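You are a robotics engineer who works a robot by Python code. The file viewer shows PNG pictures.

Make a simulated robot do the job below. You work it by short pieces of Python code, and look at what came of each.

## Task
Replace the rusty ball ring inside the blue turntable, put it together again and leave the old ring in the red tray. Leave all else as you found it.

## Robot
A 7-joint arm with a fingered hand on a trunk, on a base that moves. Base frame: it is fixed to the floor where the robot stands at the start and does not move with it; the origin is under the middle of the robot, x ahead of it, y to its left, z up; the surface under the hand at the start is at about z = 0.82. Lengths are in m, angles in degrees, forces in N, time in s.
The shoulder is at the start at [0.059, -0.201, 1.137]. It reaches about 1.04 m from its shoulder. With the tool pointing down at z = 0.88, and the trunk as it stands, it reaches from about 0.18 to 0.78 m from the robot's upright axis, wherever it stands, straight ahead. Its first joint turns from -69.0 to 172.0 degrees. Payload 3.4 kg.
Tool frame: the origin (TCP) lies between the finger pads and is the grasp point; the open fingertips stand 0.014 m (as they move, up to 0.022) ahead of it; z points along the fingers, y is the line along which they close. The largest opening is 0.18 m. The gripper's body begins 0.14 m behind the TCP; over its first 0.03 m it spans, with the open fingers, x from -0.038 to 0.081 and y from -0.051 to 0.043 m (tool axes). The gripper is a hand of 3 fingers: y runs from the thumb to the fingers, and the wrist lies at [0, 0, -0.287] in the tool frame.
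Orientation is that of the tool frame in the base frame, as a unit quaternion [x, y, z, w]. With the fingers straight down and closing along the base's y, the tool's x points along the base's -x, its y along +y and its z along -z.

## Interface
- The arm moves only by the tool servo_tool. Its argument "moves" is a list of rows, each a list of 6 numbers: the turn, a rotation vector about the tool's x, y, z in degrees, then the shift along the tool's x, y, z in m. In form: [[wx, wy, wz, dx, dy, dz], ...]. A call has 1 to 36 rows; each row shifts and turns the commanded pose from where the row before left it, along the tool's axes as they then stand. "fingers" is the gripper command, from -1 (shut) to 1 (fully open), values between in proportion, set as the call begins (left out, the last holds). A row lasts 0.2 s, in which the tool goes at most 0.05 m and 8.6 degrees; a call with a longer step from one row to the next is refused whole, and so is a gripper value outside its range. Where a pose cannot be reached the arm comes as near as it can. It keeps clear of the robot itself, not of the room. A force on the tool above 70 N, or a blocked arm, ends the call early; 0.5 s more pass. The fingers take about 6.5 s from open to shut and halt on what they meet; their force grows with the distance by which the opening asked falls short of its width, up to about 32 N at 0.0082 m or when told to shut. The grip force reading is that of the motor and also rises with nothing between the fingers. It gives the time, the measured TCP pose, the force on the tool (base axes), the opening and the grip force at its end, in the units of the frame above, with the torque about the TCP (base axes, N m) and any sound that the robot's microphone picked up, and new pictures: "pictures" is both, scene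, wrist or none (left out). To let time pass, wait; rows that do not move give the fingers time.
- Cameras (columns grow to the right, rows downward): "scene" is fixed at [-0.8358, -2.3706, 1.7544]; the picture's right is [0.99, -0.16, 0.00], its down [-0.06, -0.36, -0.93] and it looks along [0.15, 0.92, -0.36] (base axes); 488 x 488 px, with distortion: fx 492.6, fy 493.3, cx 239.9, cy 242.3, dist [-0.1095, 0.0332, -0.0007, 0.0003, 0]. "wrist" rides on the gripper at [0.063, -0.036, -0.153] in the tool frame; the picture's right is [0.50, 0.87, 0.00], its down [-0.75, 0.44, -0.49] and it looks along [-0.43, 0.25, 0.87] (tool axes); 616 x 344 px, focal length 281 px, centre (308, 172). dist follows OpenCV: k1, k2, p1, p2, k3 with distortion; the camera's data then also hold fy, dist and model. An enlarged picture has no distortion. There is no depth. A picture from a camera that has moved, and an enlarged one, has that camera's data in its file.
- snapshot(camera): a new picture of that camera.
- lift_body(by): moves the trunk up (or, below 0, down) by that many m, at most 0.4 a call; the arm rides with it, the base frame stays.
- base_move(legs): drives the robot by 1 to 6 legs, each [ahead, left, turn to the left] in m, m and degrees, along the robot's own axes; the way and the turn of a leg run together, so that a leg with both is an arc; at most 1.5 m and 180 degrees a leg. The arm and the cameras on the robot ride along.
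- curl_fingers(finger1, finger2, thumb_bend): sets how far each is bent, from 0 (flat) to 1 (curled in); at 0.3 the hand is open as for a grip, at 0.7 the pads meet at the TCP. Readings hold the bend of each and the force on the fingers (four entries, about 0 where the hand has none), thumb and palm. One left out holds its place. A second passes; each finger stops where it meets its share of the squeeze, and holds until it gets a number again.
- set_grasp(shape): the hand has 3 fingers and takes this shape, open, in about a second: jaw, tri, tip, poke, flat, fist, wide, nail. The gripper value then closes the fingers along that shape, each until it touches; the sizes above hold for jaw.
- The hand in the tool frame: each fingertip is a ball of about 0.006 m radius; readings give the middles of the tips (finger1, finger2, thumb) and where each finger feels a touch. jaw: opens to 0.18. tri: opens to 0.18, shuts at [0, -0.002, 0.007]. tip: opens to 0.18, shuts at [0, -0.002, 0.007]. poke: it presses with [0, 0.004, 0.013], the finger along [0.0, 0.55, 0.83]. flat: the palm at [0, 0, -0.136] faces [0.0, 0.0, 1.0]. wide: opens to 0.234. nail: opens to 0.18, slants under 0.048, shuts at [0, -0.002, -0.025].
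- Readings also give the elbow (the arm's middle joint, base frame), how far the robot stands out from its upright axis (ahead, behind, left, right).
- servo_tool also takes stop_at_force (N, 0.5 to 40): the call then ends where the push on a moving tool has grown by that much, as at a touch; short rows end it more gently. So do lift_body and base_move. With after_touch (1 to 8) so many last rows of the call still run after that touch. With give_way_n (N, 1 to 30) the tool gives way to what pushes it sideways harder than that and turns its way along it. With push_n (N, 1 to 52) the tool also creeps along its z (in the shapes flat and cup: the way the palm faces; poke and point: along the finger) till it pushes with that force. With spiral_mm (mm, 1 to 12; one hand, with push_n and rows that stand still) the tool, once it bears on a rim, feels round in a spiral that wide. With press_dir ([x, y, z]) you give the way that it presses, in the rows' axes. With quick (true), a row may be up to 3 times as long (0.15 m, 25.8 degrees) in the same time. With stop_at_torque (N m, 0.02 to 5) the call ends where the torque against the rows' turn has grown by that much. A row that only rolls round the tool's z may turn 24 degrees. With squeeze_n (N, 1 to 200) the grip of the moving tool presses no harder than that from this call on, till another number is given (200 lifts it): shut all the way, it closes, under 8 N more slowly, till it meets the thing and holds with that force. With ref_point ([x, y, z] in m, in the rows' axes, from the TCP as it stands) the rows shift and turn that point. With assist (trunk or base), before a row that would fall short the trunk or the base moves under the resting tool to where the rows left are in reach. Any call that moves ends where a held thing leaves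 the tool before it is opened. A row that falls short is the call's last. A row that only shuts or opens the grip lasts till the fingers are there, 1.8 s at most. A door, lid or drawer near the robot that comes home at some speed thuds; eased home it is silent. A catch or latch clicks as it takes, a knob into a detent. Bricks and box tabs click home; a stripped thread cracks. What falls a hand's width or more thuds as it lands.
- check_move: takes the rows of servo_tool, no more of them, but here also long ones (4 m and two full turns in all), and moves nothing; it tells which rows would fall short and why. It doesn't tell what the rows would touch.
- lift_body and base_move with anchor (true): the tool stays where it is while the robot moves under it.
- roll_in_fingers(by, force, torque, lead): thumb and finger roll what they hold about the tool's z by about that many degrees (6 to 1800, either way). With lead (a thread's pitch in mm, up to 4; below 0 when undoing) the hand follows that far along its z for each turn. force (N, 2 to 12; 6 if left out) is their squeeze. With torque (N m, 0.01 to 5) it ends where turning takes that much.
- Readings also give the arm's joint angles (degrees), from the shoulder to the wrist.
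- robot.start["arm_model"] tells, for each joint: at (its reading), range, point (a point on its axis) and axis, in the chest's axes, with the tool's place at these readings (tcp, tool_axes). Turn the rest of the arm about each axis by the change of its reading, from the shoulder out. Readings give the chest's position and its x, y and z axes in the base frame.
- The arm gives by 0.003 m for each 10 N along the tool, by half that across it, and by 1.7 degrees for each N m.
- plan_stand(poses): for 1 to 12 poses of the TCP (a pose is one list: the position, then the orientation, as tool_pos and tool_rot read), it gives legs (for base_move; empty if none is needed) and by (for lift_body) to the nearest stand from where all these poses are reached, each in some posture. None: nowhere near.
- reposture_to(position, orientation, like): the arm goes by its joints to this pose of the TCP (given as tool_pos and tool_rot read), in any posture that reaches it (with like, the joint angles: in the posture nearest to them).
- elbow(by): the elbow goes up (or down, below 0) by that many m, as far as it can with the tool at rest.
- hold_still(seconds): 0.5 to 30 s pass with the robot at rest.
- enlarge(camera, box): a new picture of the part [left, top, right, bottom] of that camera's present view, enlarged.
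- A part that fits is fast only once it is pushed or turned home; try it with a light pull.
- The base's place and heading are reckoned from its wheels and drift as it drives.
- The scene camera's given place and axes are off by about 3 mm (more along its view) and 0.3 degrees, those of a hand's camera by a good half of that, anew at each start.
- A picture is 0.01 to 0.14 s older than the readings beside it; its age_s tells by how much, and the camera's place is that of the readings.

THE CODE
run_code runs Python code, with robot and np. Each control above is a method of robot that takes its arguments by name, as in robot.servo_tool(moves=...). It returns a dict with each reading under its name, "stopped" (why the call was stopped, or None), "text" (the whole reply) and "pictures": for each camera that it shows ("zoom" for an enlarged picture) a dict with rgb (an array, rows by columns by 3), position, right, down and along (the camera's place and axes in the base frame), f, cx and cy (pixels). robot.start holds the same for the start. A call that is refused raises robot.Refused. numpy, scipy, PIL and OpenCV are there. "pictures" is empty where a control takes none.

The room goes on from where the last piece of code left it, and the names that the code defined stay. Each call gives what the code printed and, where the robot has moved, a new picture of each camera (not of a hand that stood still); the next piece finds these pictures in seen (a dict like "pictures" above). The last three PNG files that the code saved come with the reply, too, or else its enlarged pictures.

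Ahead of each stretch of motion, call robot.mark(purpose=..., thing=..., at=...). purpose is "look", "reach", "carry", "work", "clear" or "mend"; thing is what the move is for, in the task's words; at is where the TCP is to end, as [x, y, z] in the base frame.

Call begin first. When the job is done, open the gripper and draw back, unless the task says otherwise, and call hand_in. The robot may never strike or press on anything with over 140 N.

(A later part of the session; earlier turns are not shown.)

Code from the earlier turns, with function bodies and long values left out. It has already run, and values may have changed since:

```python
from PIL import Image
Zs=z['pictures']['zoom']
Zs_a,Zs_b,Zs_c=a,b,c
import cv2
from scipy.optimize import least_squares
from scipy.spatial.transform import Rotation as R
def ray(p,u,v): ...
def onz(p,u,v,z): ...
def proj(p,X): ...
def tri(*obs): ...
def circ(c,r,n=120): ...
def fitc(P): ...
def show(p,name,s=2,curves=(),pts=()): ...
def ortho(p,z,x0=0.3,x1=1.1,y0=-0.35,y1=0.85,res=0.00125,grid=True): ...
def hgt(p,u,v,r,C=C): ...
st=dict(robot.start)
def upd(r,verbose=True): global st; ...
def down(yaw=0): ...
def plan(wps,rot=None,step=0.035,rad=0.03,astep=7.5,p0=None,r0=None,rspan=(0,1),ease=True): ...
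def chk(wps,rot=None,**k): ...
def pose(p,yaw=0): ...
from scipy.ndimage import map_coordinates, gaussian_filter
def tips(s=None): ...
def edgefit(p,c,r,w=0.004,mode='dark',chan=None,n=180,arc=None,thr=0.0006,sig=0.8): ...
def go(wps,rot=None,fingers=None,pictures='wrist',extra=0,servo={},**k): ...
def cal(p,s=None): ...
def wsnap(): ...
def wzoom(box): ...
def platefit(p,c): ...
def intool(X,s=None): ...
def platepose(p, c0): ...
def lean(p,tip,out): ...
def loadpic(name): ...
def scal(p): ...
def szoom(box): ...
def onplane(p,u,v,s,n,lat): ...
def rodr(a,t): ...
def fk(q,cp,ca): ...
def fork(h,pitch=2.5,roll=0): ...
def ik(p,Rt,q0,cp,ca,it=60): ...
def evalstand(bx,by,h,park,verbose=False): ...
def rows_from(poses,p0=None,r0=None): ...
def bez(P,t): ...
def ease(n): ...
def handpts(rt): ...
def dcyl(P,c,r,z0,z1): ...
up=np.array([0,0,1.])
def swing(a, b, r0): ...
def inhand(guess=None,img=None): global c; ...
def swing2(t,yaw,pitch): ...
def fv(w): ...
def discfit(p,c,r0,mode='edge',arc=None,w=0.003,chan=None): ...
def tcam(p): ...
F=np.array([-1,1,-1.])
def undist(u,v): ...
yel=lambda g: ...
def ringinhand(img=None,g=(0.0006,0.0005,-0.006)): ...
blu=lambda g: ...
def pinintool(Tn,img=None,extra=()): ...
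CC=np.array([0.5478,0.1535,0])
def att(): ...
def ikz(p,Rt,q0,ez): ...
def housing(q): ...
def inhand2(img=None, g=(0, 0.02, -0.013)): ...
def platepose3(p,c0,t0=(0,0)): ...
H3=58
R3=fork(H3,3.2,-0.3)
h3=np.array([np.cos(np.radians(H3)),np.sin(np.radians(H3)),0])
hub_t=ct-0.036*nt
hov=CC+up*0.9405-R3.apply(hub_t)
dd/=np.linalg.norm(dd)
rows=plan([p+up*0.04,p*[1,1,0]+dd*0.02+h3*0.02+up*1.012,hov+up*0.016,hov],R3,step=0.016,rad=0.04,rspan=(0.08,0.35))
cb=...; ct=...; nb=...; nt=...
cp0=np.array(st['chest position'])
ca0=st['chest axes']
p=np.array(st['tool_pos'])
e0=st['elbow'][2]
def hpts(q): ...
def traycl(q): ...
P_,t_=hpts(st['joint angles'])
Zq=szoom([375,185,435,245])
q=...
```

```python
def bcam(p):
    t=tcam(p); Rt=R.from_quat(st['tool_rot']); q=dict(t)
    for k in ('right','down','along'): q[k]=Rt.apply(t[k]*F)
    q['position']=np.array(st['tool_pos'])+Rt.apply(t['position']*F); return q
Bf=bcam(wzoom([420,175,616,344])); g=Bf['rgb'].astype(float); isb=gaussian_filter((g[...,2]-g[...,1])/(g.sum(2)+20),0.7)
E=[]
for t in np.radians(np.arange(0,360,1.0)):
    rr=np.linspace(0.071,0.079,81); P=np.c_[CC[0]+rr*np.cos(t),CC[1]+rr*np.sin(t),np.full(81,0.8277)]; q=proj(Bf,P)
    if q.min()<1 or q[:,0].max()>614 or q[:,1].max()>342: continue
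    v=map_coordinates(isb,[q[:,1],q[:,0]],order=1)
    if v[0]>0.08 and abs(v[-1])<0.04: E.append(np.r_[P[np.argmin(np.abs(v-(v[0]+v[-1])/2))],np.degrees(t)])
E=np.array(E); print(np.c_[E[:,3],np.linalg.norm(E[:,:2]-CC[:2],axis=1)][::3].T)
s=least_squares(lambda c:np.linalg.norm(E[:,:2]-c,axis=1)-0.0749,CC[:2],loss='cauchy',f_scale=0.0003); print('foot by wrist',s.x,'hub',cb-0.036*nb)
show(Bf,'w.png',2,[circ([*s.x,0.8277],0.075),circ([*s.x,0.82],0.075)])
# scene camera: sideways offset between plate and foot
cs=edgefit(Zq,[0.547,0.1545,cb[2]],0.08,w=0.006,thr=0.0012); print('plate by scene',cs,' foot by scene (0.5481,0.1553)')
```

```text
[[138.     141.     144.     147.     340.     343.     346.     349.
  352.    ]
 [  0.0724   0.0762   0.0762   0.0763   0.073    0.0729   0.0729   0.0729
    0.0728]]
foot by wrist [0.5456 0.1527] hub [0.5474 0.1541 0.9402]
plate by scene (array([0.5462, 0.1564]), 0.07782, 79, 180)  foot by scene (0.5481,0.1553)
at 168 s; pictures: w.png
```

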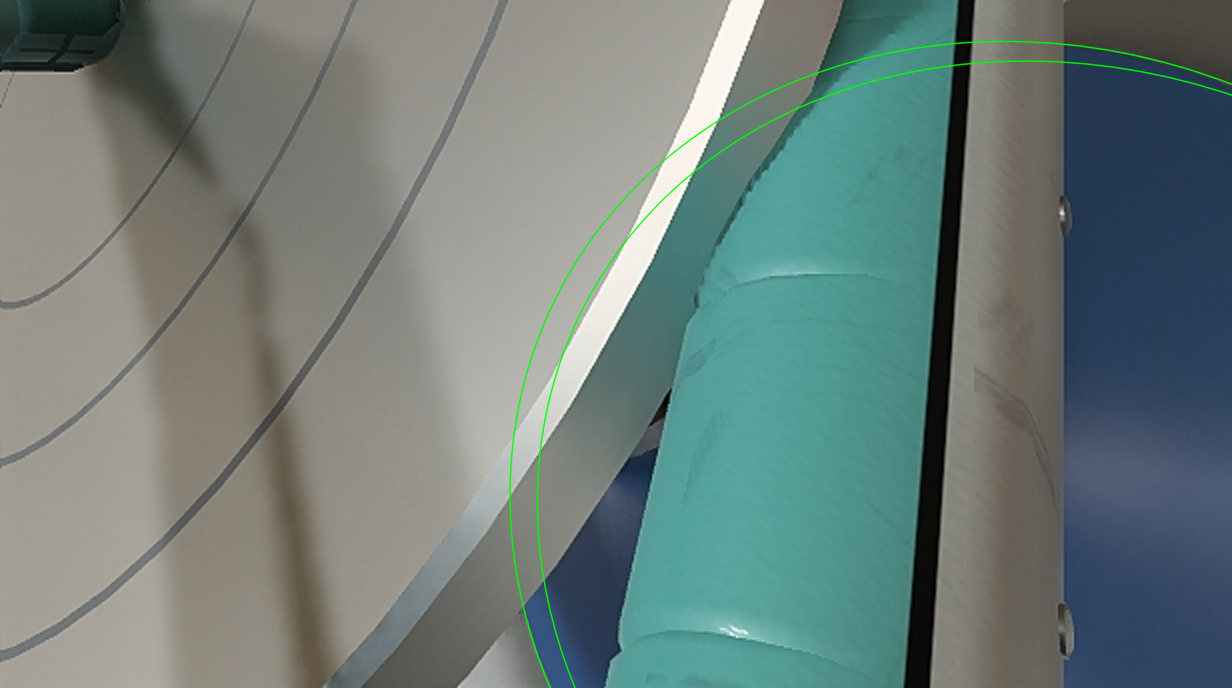

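```python
Rt=R.from_quat(st['tool_rot']); Rl=R.from_rotvec(np.cross(nb,up))*Rt; hub_t=ct-0.036*nt; HB=np.array([0.5472,0.1538,0])
zs=list(np.arange(0.938,0.925,-0.002))+list(np.arange(0.923,0.911,-0.003))+[0.912,0.910,0.908,0.906,0.9045]
r=upd(robot.servo_tool(moves=rows_from([(HB+up*z_-Rl.apply(hub_t),Rl) for z_ in zs]),stop_at_force=6,pictures='wrist')); att()
ct,nt,cb,nb=inhand2('w.png',(0,0.0225,-0.0148)); print(housing(st['joint angles']),traycl(st['joint angles']))
show(szoom([375,185,435,245]),'s.png',2)
```

```text
stopped None; time 171.8; tool_pos [0.5546, 0.1661, 0.9692]; tool_rot [-0.66, 0.193, -0.199, 0.699]; wrist_force [1.1, 0.2, -2.5]; wrist_torque [0.02, 0.0, -0.01]; gripper_width 0.049; grip_force 6.3; finger forces [4.0, 3.6, 0.0, 0.0, 5.1, 0.1]; fingertips [[0.0584, 0.0348, 0.0069], [-0.058, 0.0364, 0.0078], [0.0005, 0.0183, -0.0139]]; joint angles [12.4, 43.4, -18.8, 114.1, -58.4, 28.8, -75.0]; 
{'touch': [[0.0573, 0.0302, 0.0069], [-0.0582, 0.031, 0.0065], [0.0002, 0.0226, -0.0152]], "joints allow a turn about the tool's z of": [360.0, -110.0]}
heading 57.81 pitch 3.17 roll 0.41 [0.9344 0.9337 0.9502]
plate in tool [ 0.0004  0.0225 -0.0147] base [0.5476 0.1546 0.9459] lean x,y deg [ 0.0756 -0.0953] hub bottom [0.5476 0.1547 0.9099] 3e-05
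0.020467206114319163 0.02224502845790306
at 172 s; pictures: scene, wrist, w.png, s.png
```

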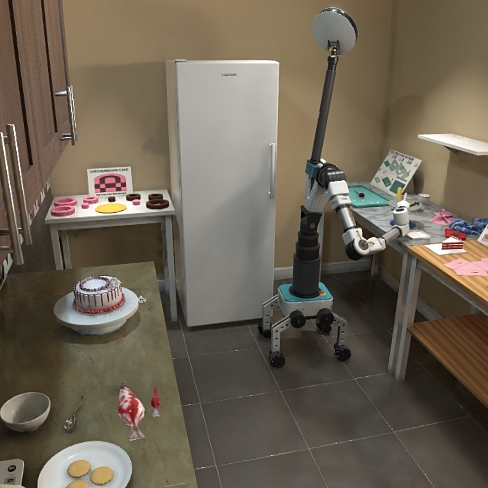

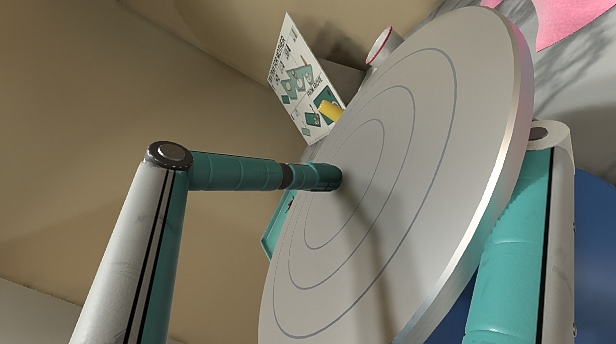

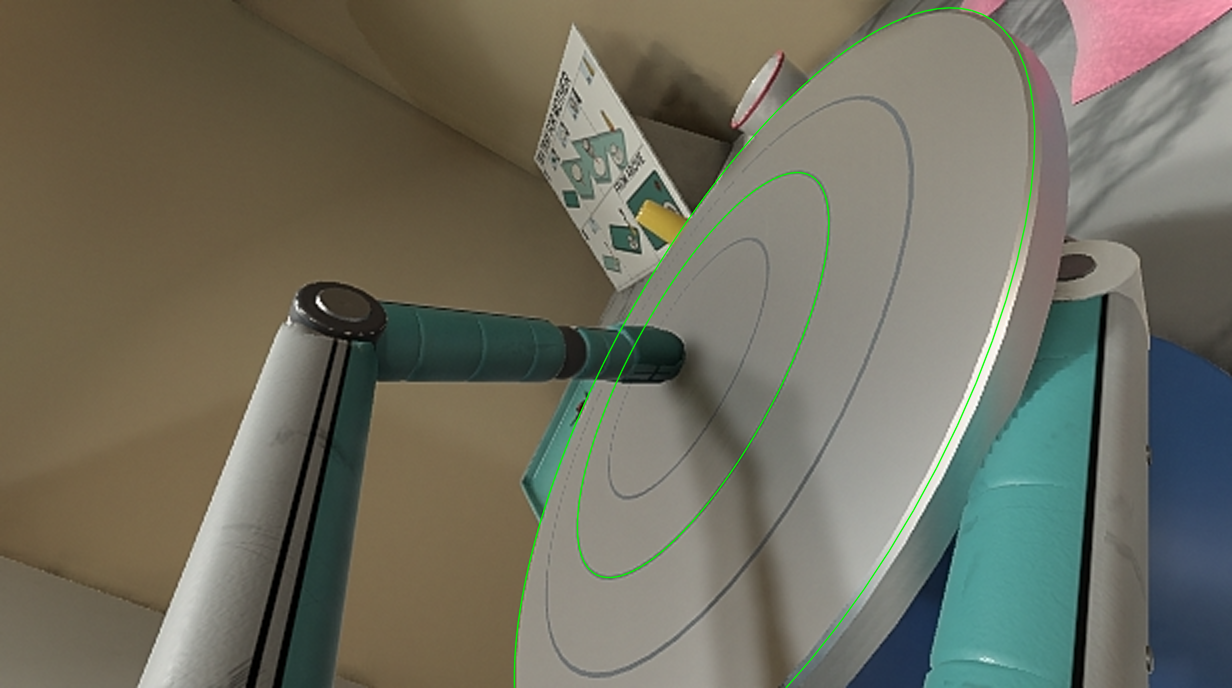

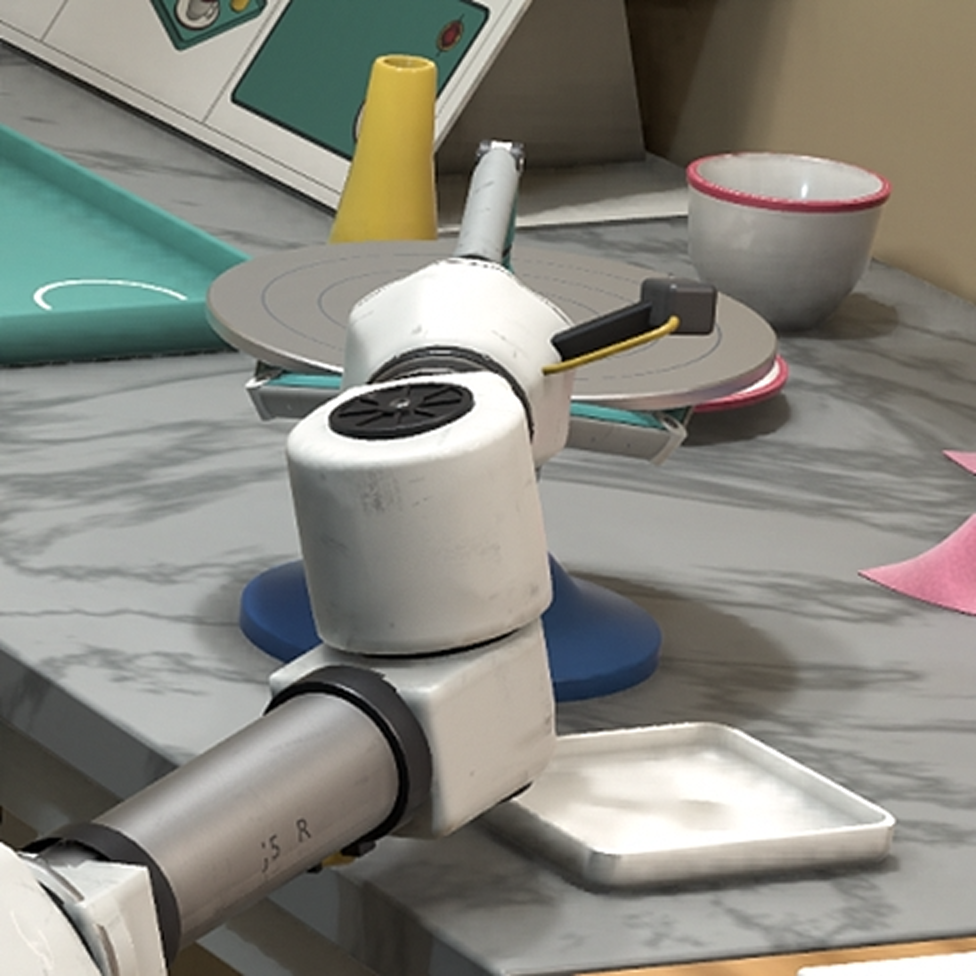

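```python
robot.mark(purpose='clear',thing='turntable plate',at=[0.45,0.0,0.96])
r=upd(robot.curl_fingers(thumb_bend=0.38,finger1=0.38,finger2=0.38))
p=np.array(st['tool_pos'])
r=go([p-up*0.009-h3*0.004],fork(H3,1.6),step=0.003,ease=False)
ct,nt,cb,nb=inhand2(None,intool([0.5476,0.1546,0.9455])); print(housing(st['joint angles']))
```

```text
stopped None; time 173.1; tool_pos [0.5529, 0.1659, 0.9662]; tool_rot [-0.661, 0.192, -0.198, 0.698]; wrist_force [-0.3, 1.3, -0.3]; wrist_torque [0.01, 0.02, -0.01]; gripper_width 0.0693; grip_force 0.0; finger forces [0.0, 0.0, 0.0, 0.0, 0.0, 0.0]; fingertips [[0.0674, 0.0398, 0.0068], [-0.0669, 0.0388, 0.007], [-0.0001, -0.0112, 0.0014]]; joint angles [12.4, 43.4, -18.9, 114.0, -58.4, 28.9, -75.1]; 
{'mean force': [-0.01, -0.04, -0.24]}
stopped None; time 174.6; tool_pos [0.5513, 0.162, 0.9568]; tool_rot [-0.668, 0.192, -0.199, 0.691]; wrist_force [-1.3, -0.4, 0.1]; wrist_torque [0.0, 0.03, 0.04]; gripper_width 0.0978; grip_force 0.1; finger forces [0.0, 0.0, 0.0, 0.0, 0.1, 0.0]; fingertips [[0.0674, 0.0398, 0.0068], [-0.0687, 0.0393, 0.008], [0.0001, -0.0496, 0.0085]]; joint angles [11.5, 43.8, -18.5, 113.7, -58.5, 29.5, -75.8]; 
{"joints allow a turn about the tool's z of": [360.0, -110.0]}
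plate in tool [ 0.      0.0113 -0.0095] base [0.5465 0.1543 0.9452] lean x,y deg [0.099  0.0538] hub bottom [0.5464 0.1543 0.9092] 3e-05
0.015567421541751066
at 175 s; pictures: scene, wrist
```

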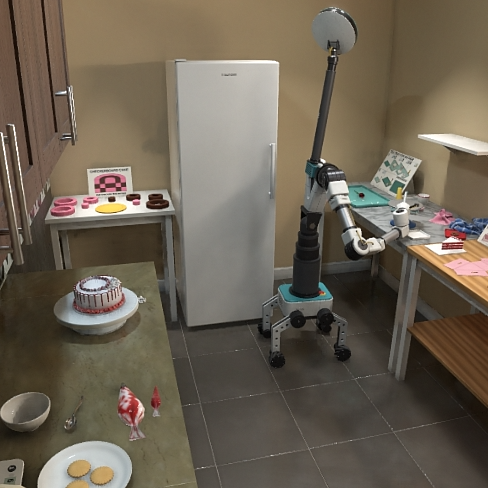

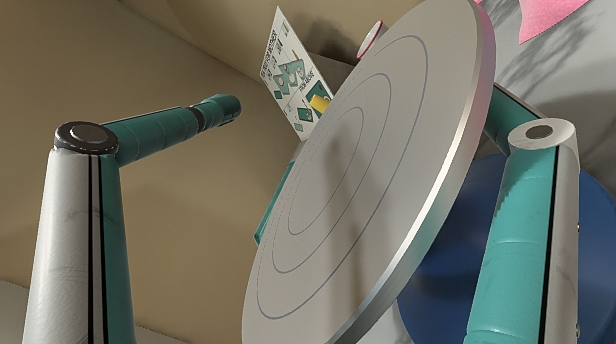

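```python
p=np.array(st['tool_pos'])
rows=plan([p-h3*0.16+up*0.005,[0.37,-0.02,0.962]],fork(H3,1.6),step=0.025,rad=0.04)
t_=robot.check_move(moves=rows)['text']; print(t_)
if t_.startswith('every'):
    robot.mark(purpose='clear',thing='turntable plate',at=[0.37,-0.02,0.962])
    r=upd(robot.servo_tool(moves=rows,pictures='both'))
Zb=szoom([383,192,427,236])
Image.fromarray(cv2.resize(np.concatenate([Zs_a['rgb'],Zb['rgb']],1),None,fx=1.6,fy=1.6,interpolation=cv2.INTER_CUBIC)).save('a.png')
Zc2=szoom([360,160,480,280]); Image.fromarray(cv2.resize(np.concatenate([Zs['rgb'],Zc2['rgb']],1),None,fx=1.6,fy=1.6,interpolation=cv2.INTER_CUBIC)).save('b.png')
We=wsnap(); u,v=proj(We,CC+up*0.905); print(u,v)
show(wzoom([max(u-70,0),max(v-45,0),u+70,max(v-45,0)+90]),'c.png',2)
```

```text
every row is in reach
fingertips at the last pose, as now bent (base frame): [[0.432, -0.049, 0.923], [0.317, 0.024, 0.924], [0.374, -0.013, 1.014]]
stopped None; time 177.7; tool_pos [0.3692, -0.02, 0.9618]; tool_rot [-0.671, 0.194, -0.199, 0.688]; wrist_force [0.1, -0.3, -0.1]; wrist_torque [0.0, -0.01, 0.0]; gripper_width 0.1208; grip_force 0.0; finger forces [0.1, 0.1, 0.1, 0.0, 0.1, 0.0]; fingertips [[0.0674, 0.0398, 0.0068], [-0.0687, 0.0393, 0.008], [-0.0004, -0.0785, 0.0074]]; joint angles [-35.9, 38.7, 31.8, 123.2, -41.0, 58.3, -89.6]; 
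{"joints allow a turn about the tool's z of": [290.0, -110.0]}
370.37017773833986 62.42844263622851
at 178 s; pictures: scene, wrist, a.png, b.png, c.png
```

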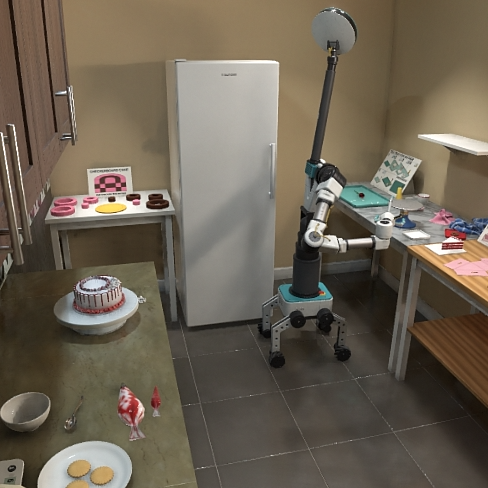

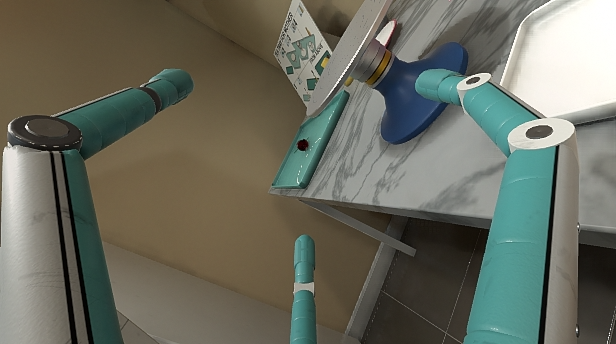

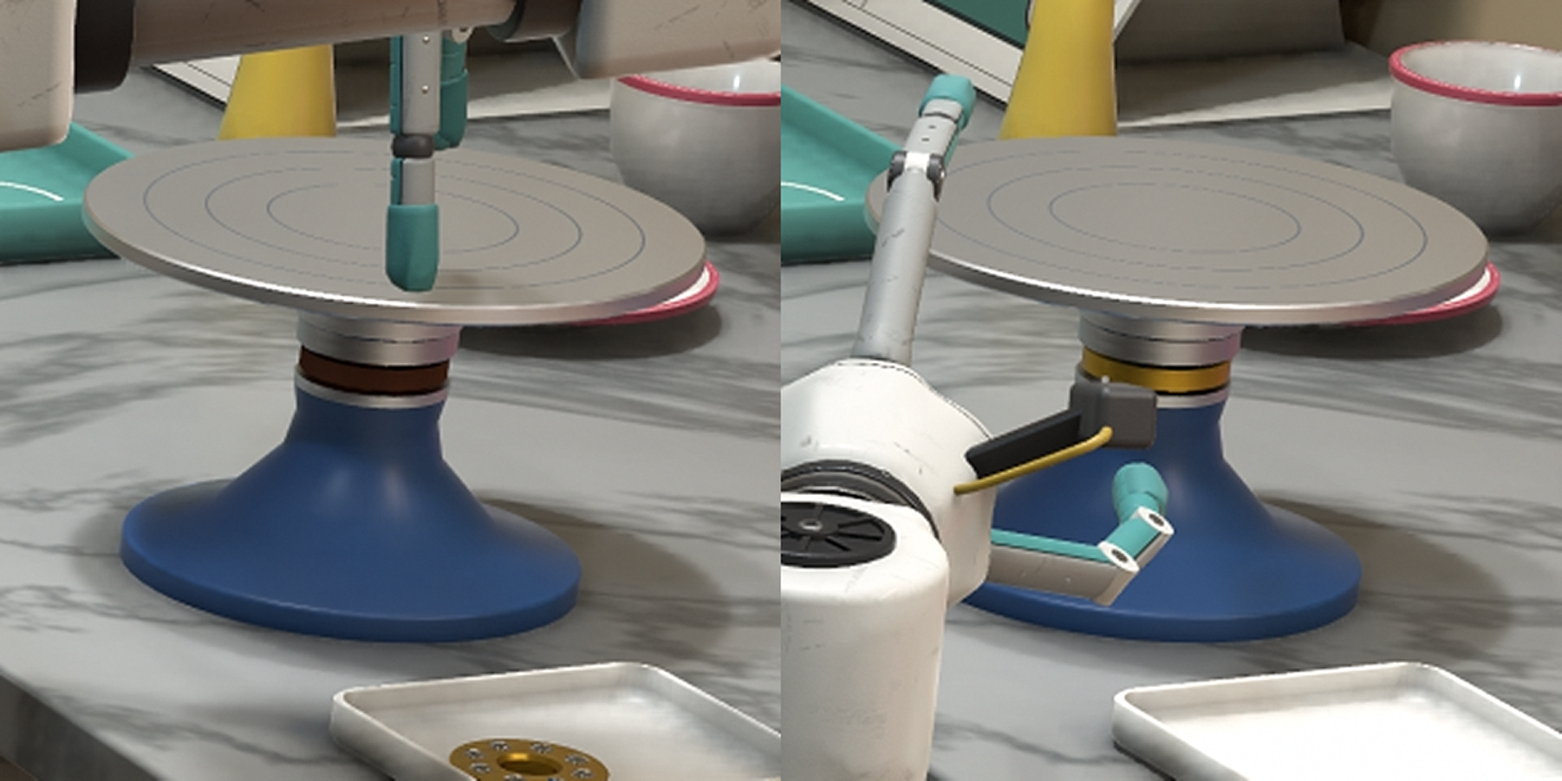

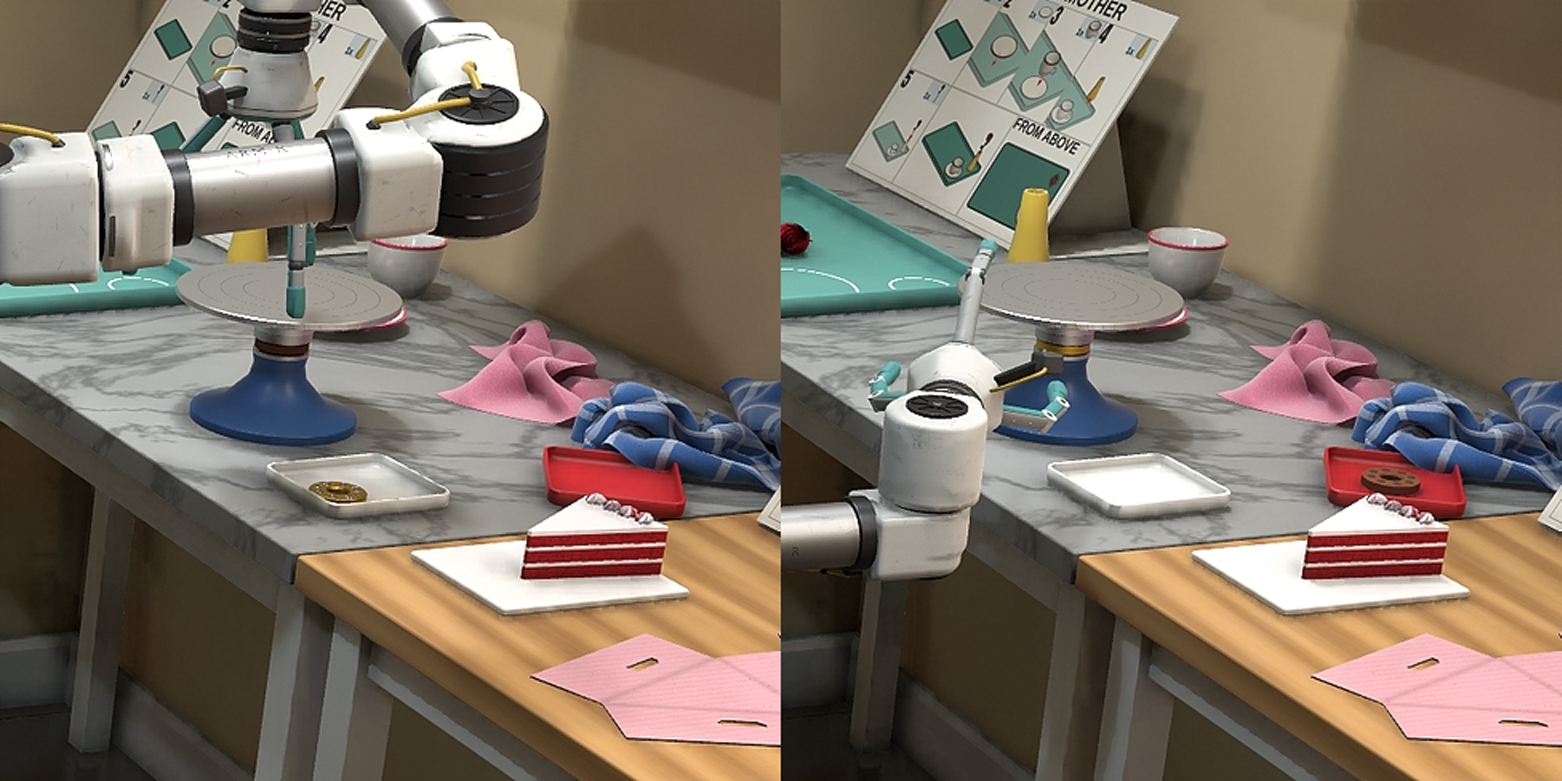

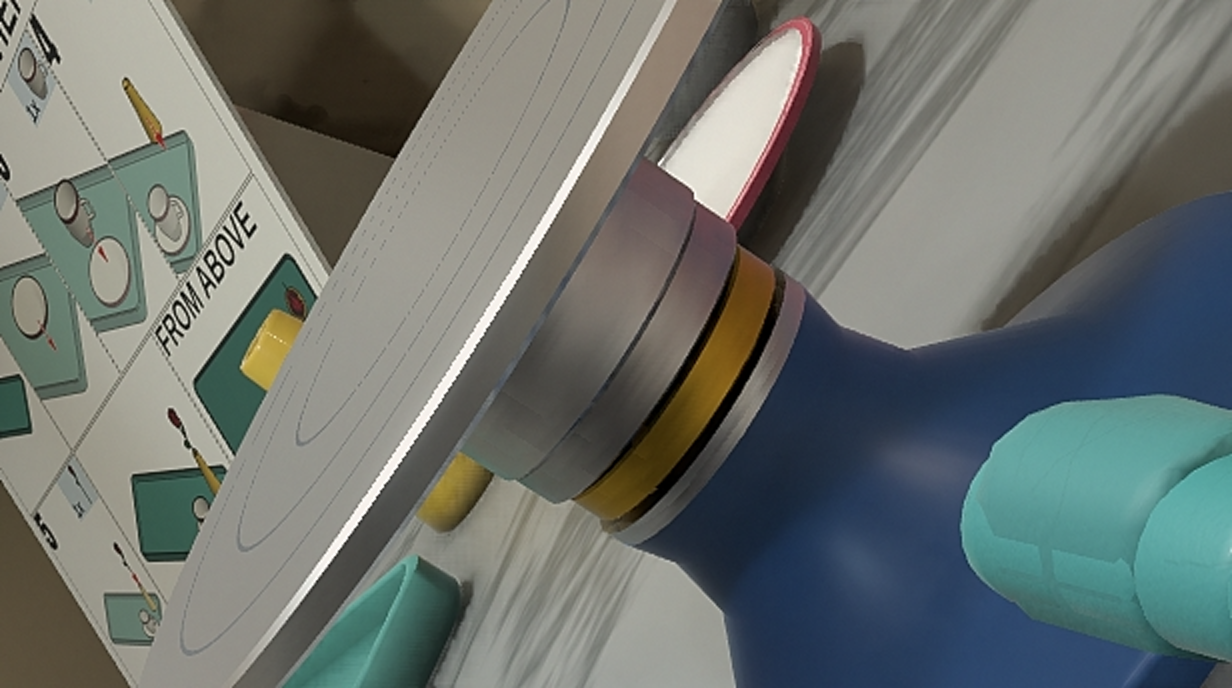

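Request:
hand_in()

```text
Handed in.
```

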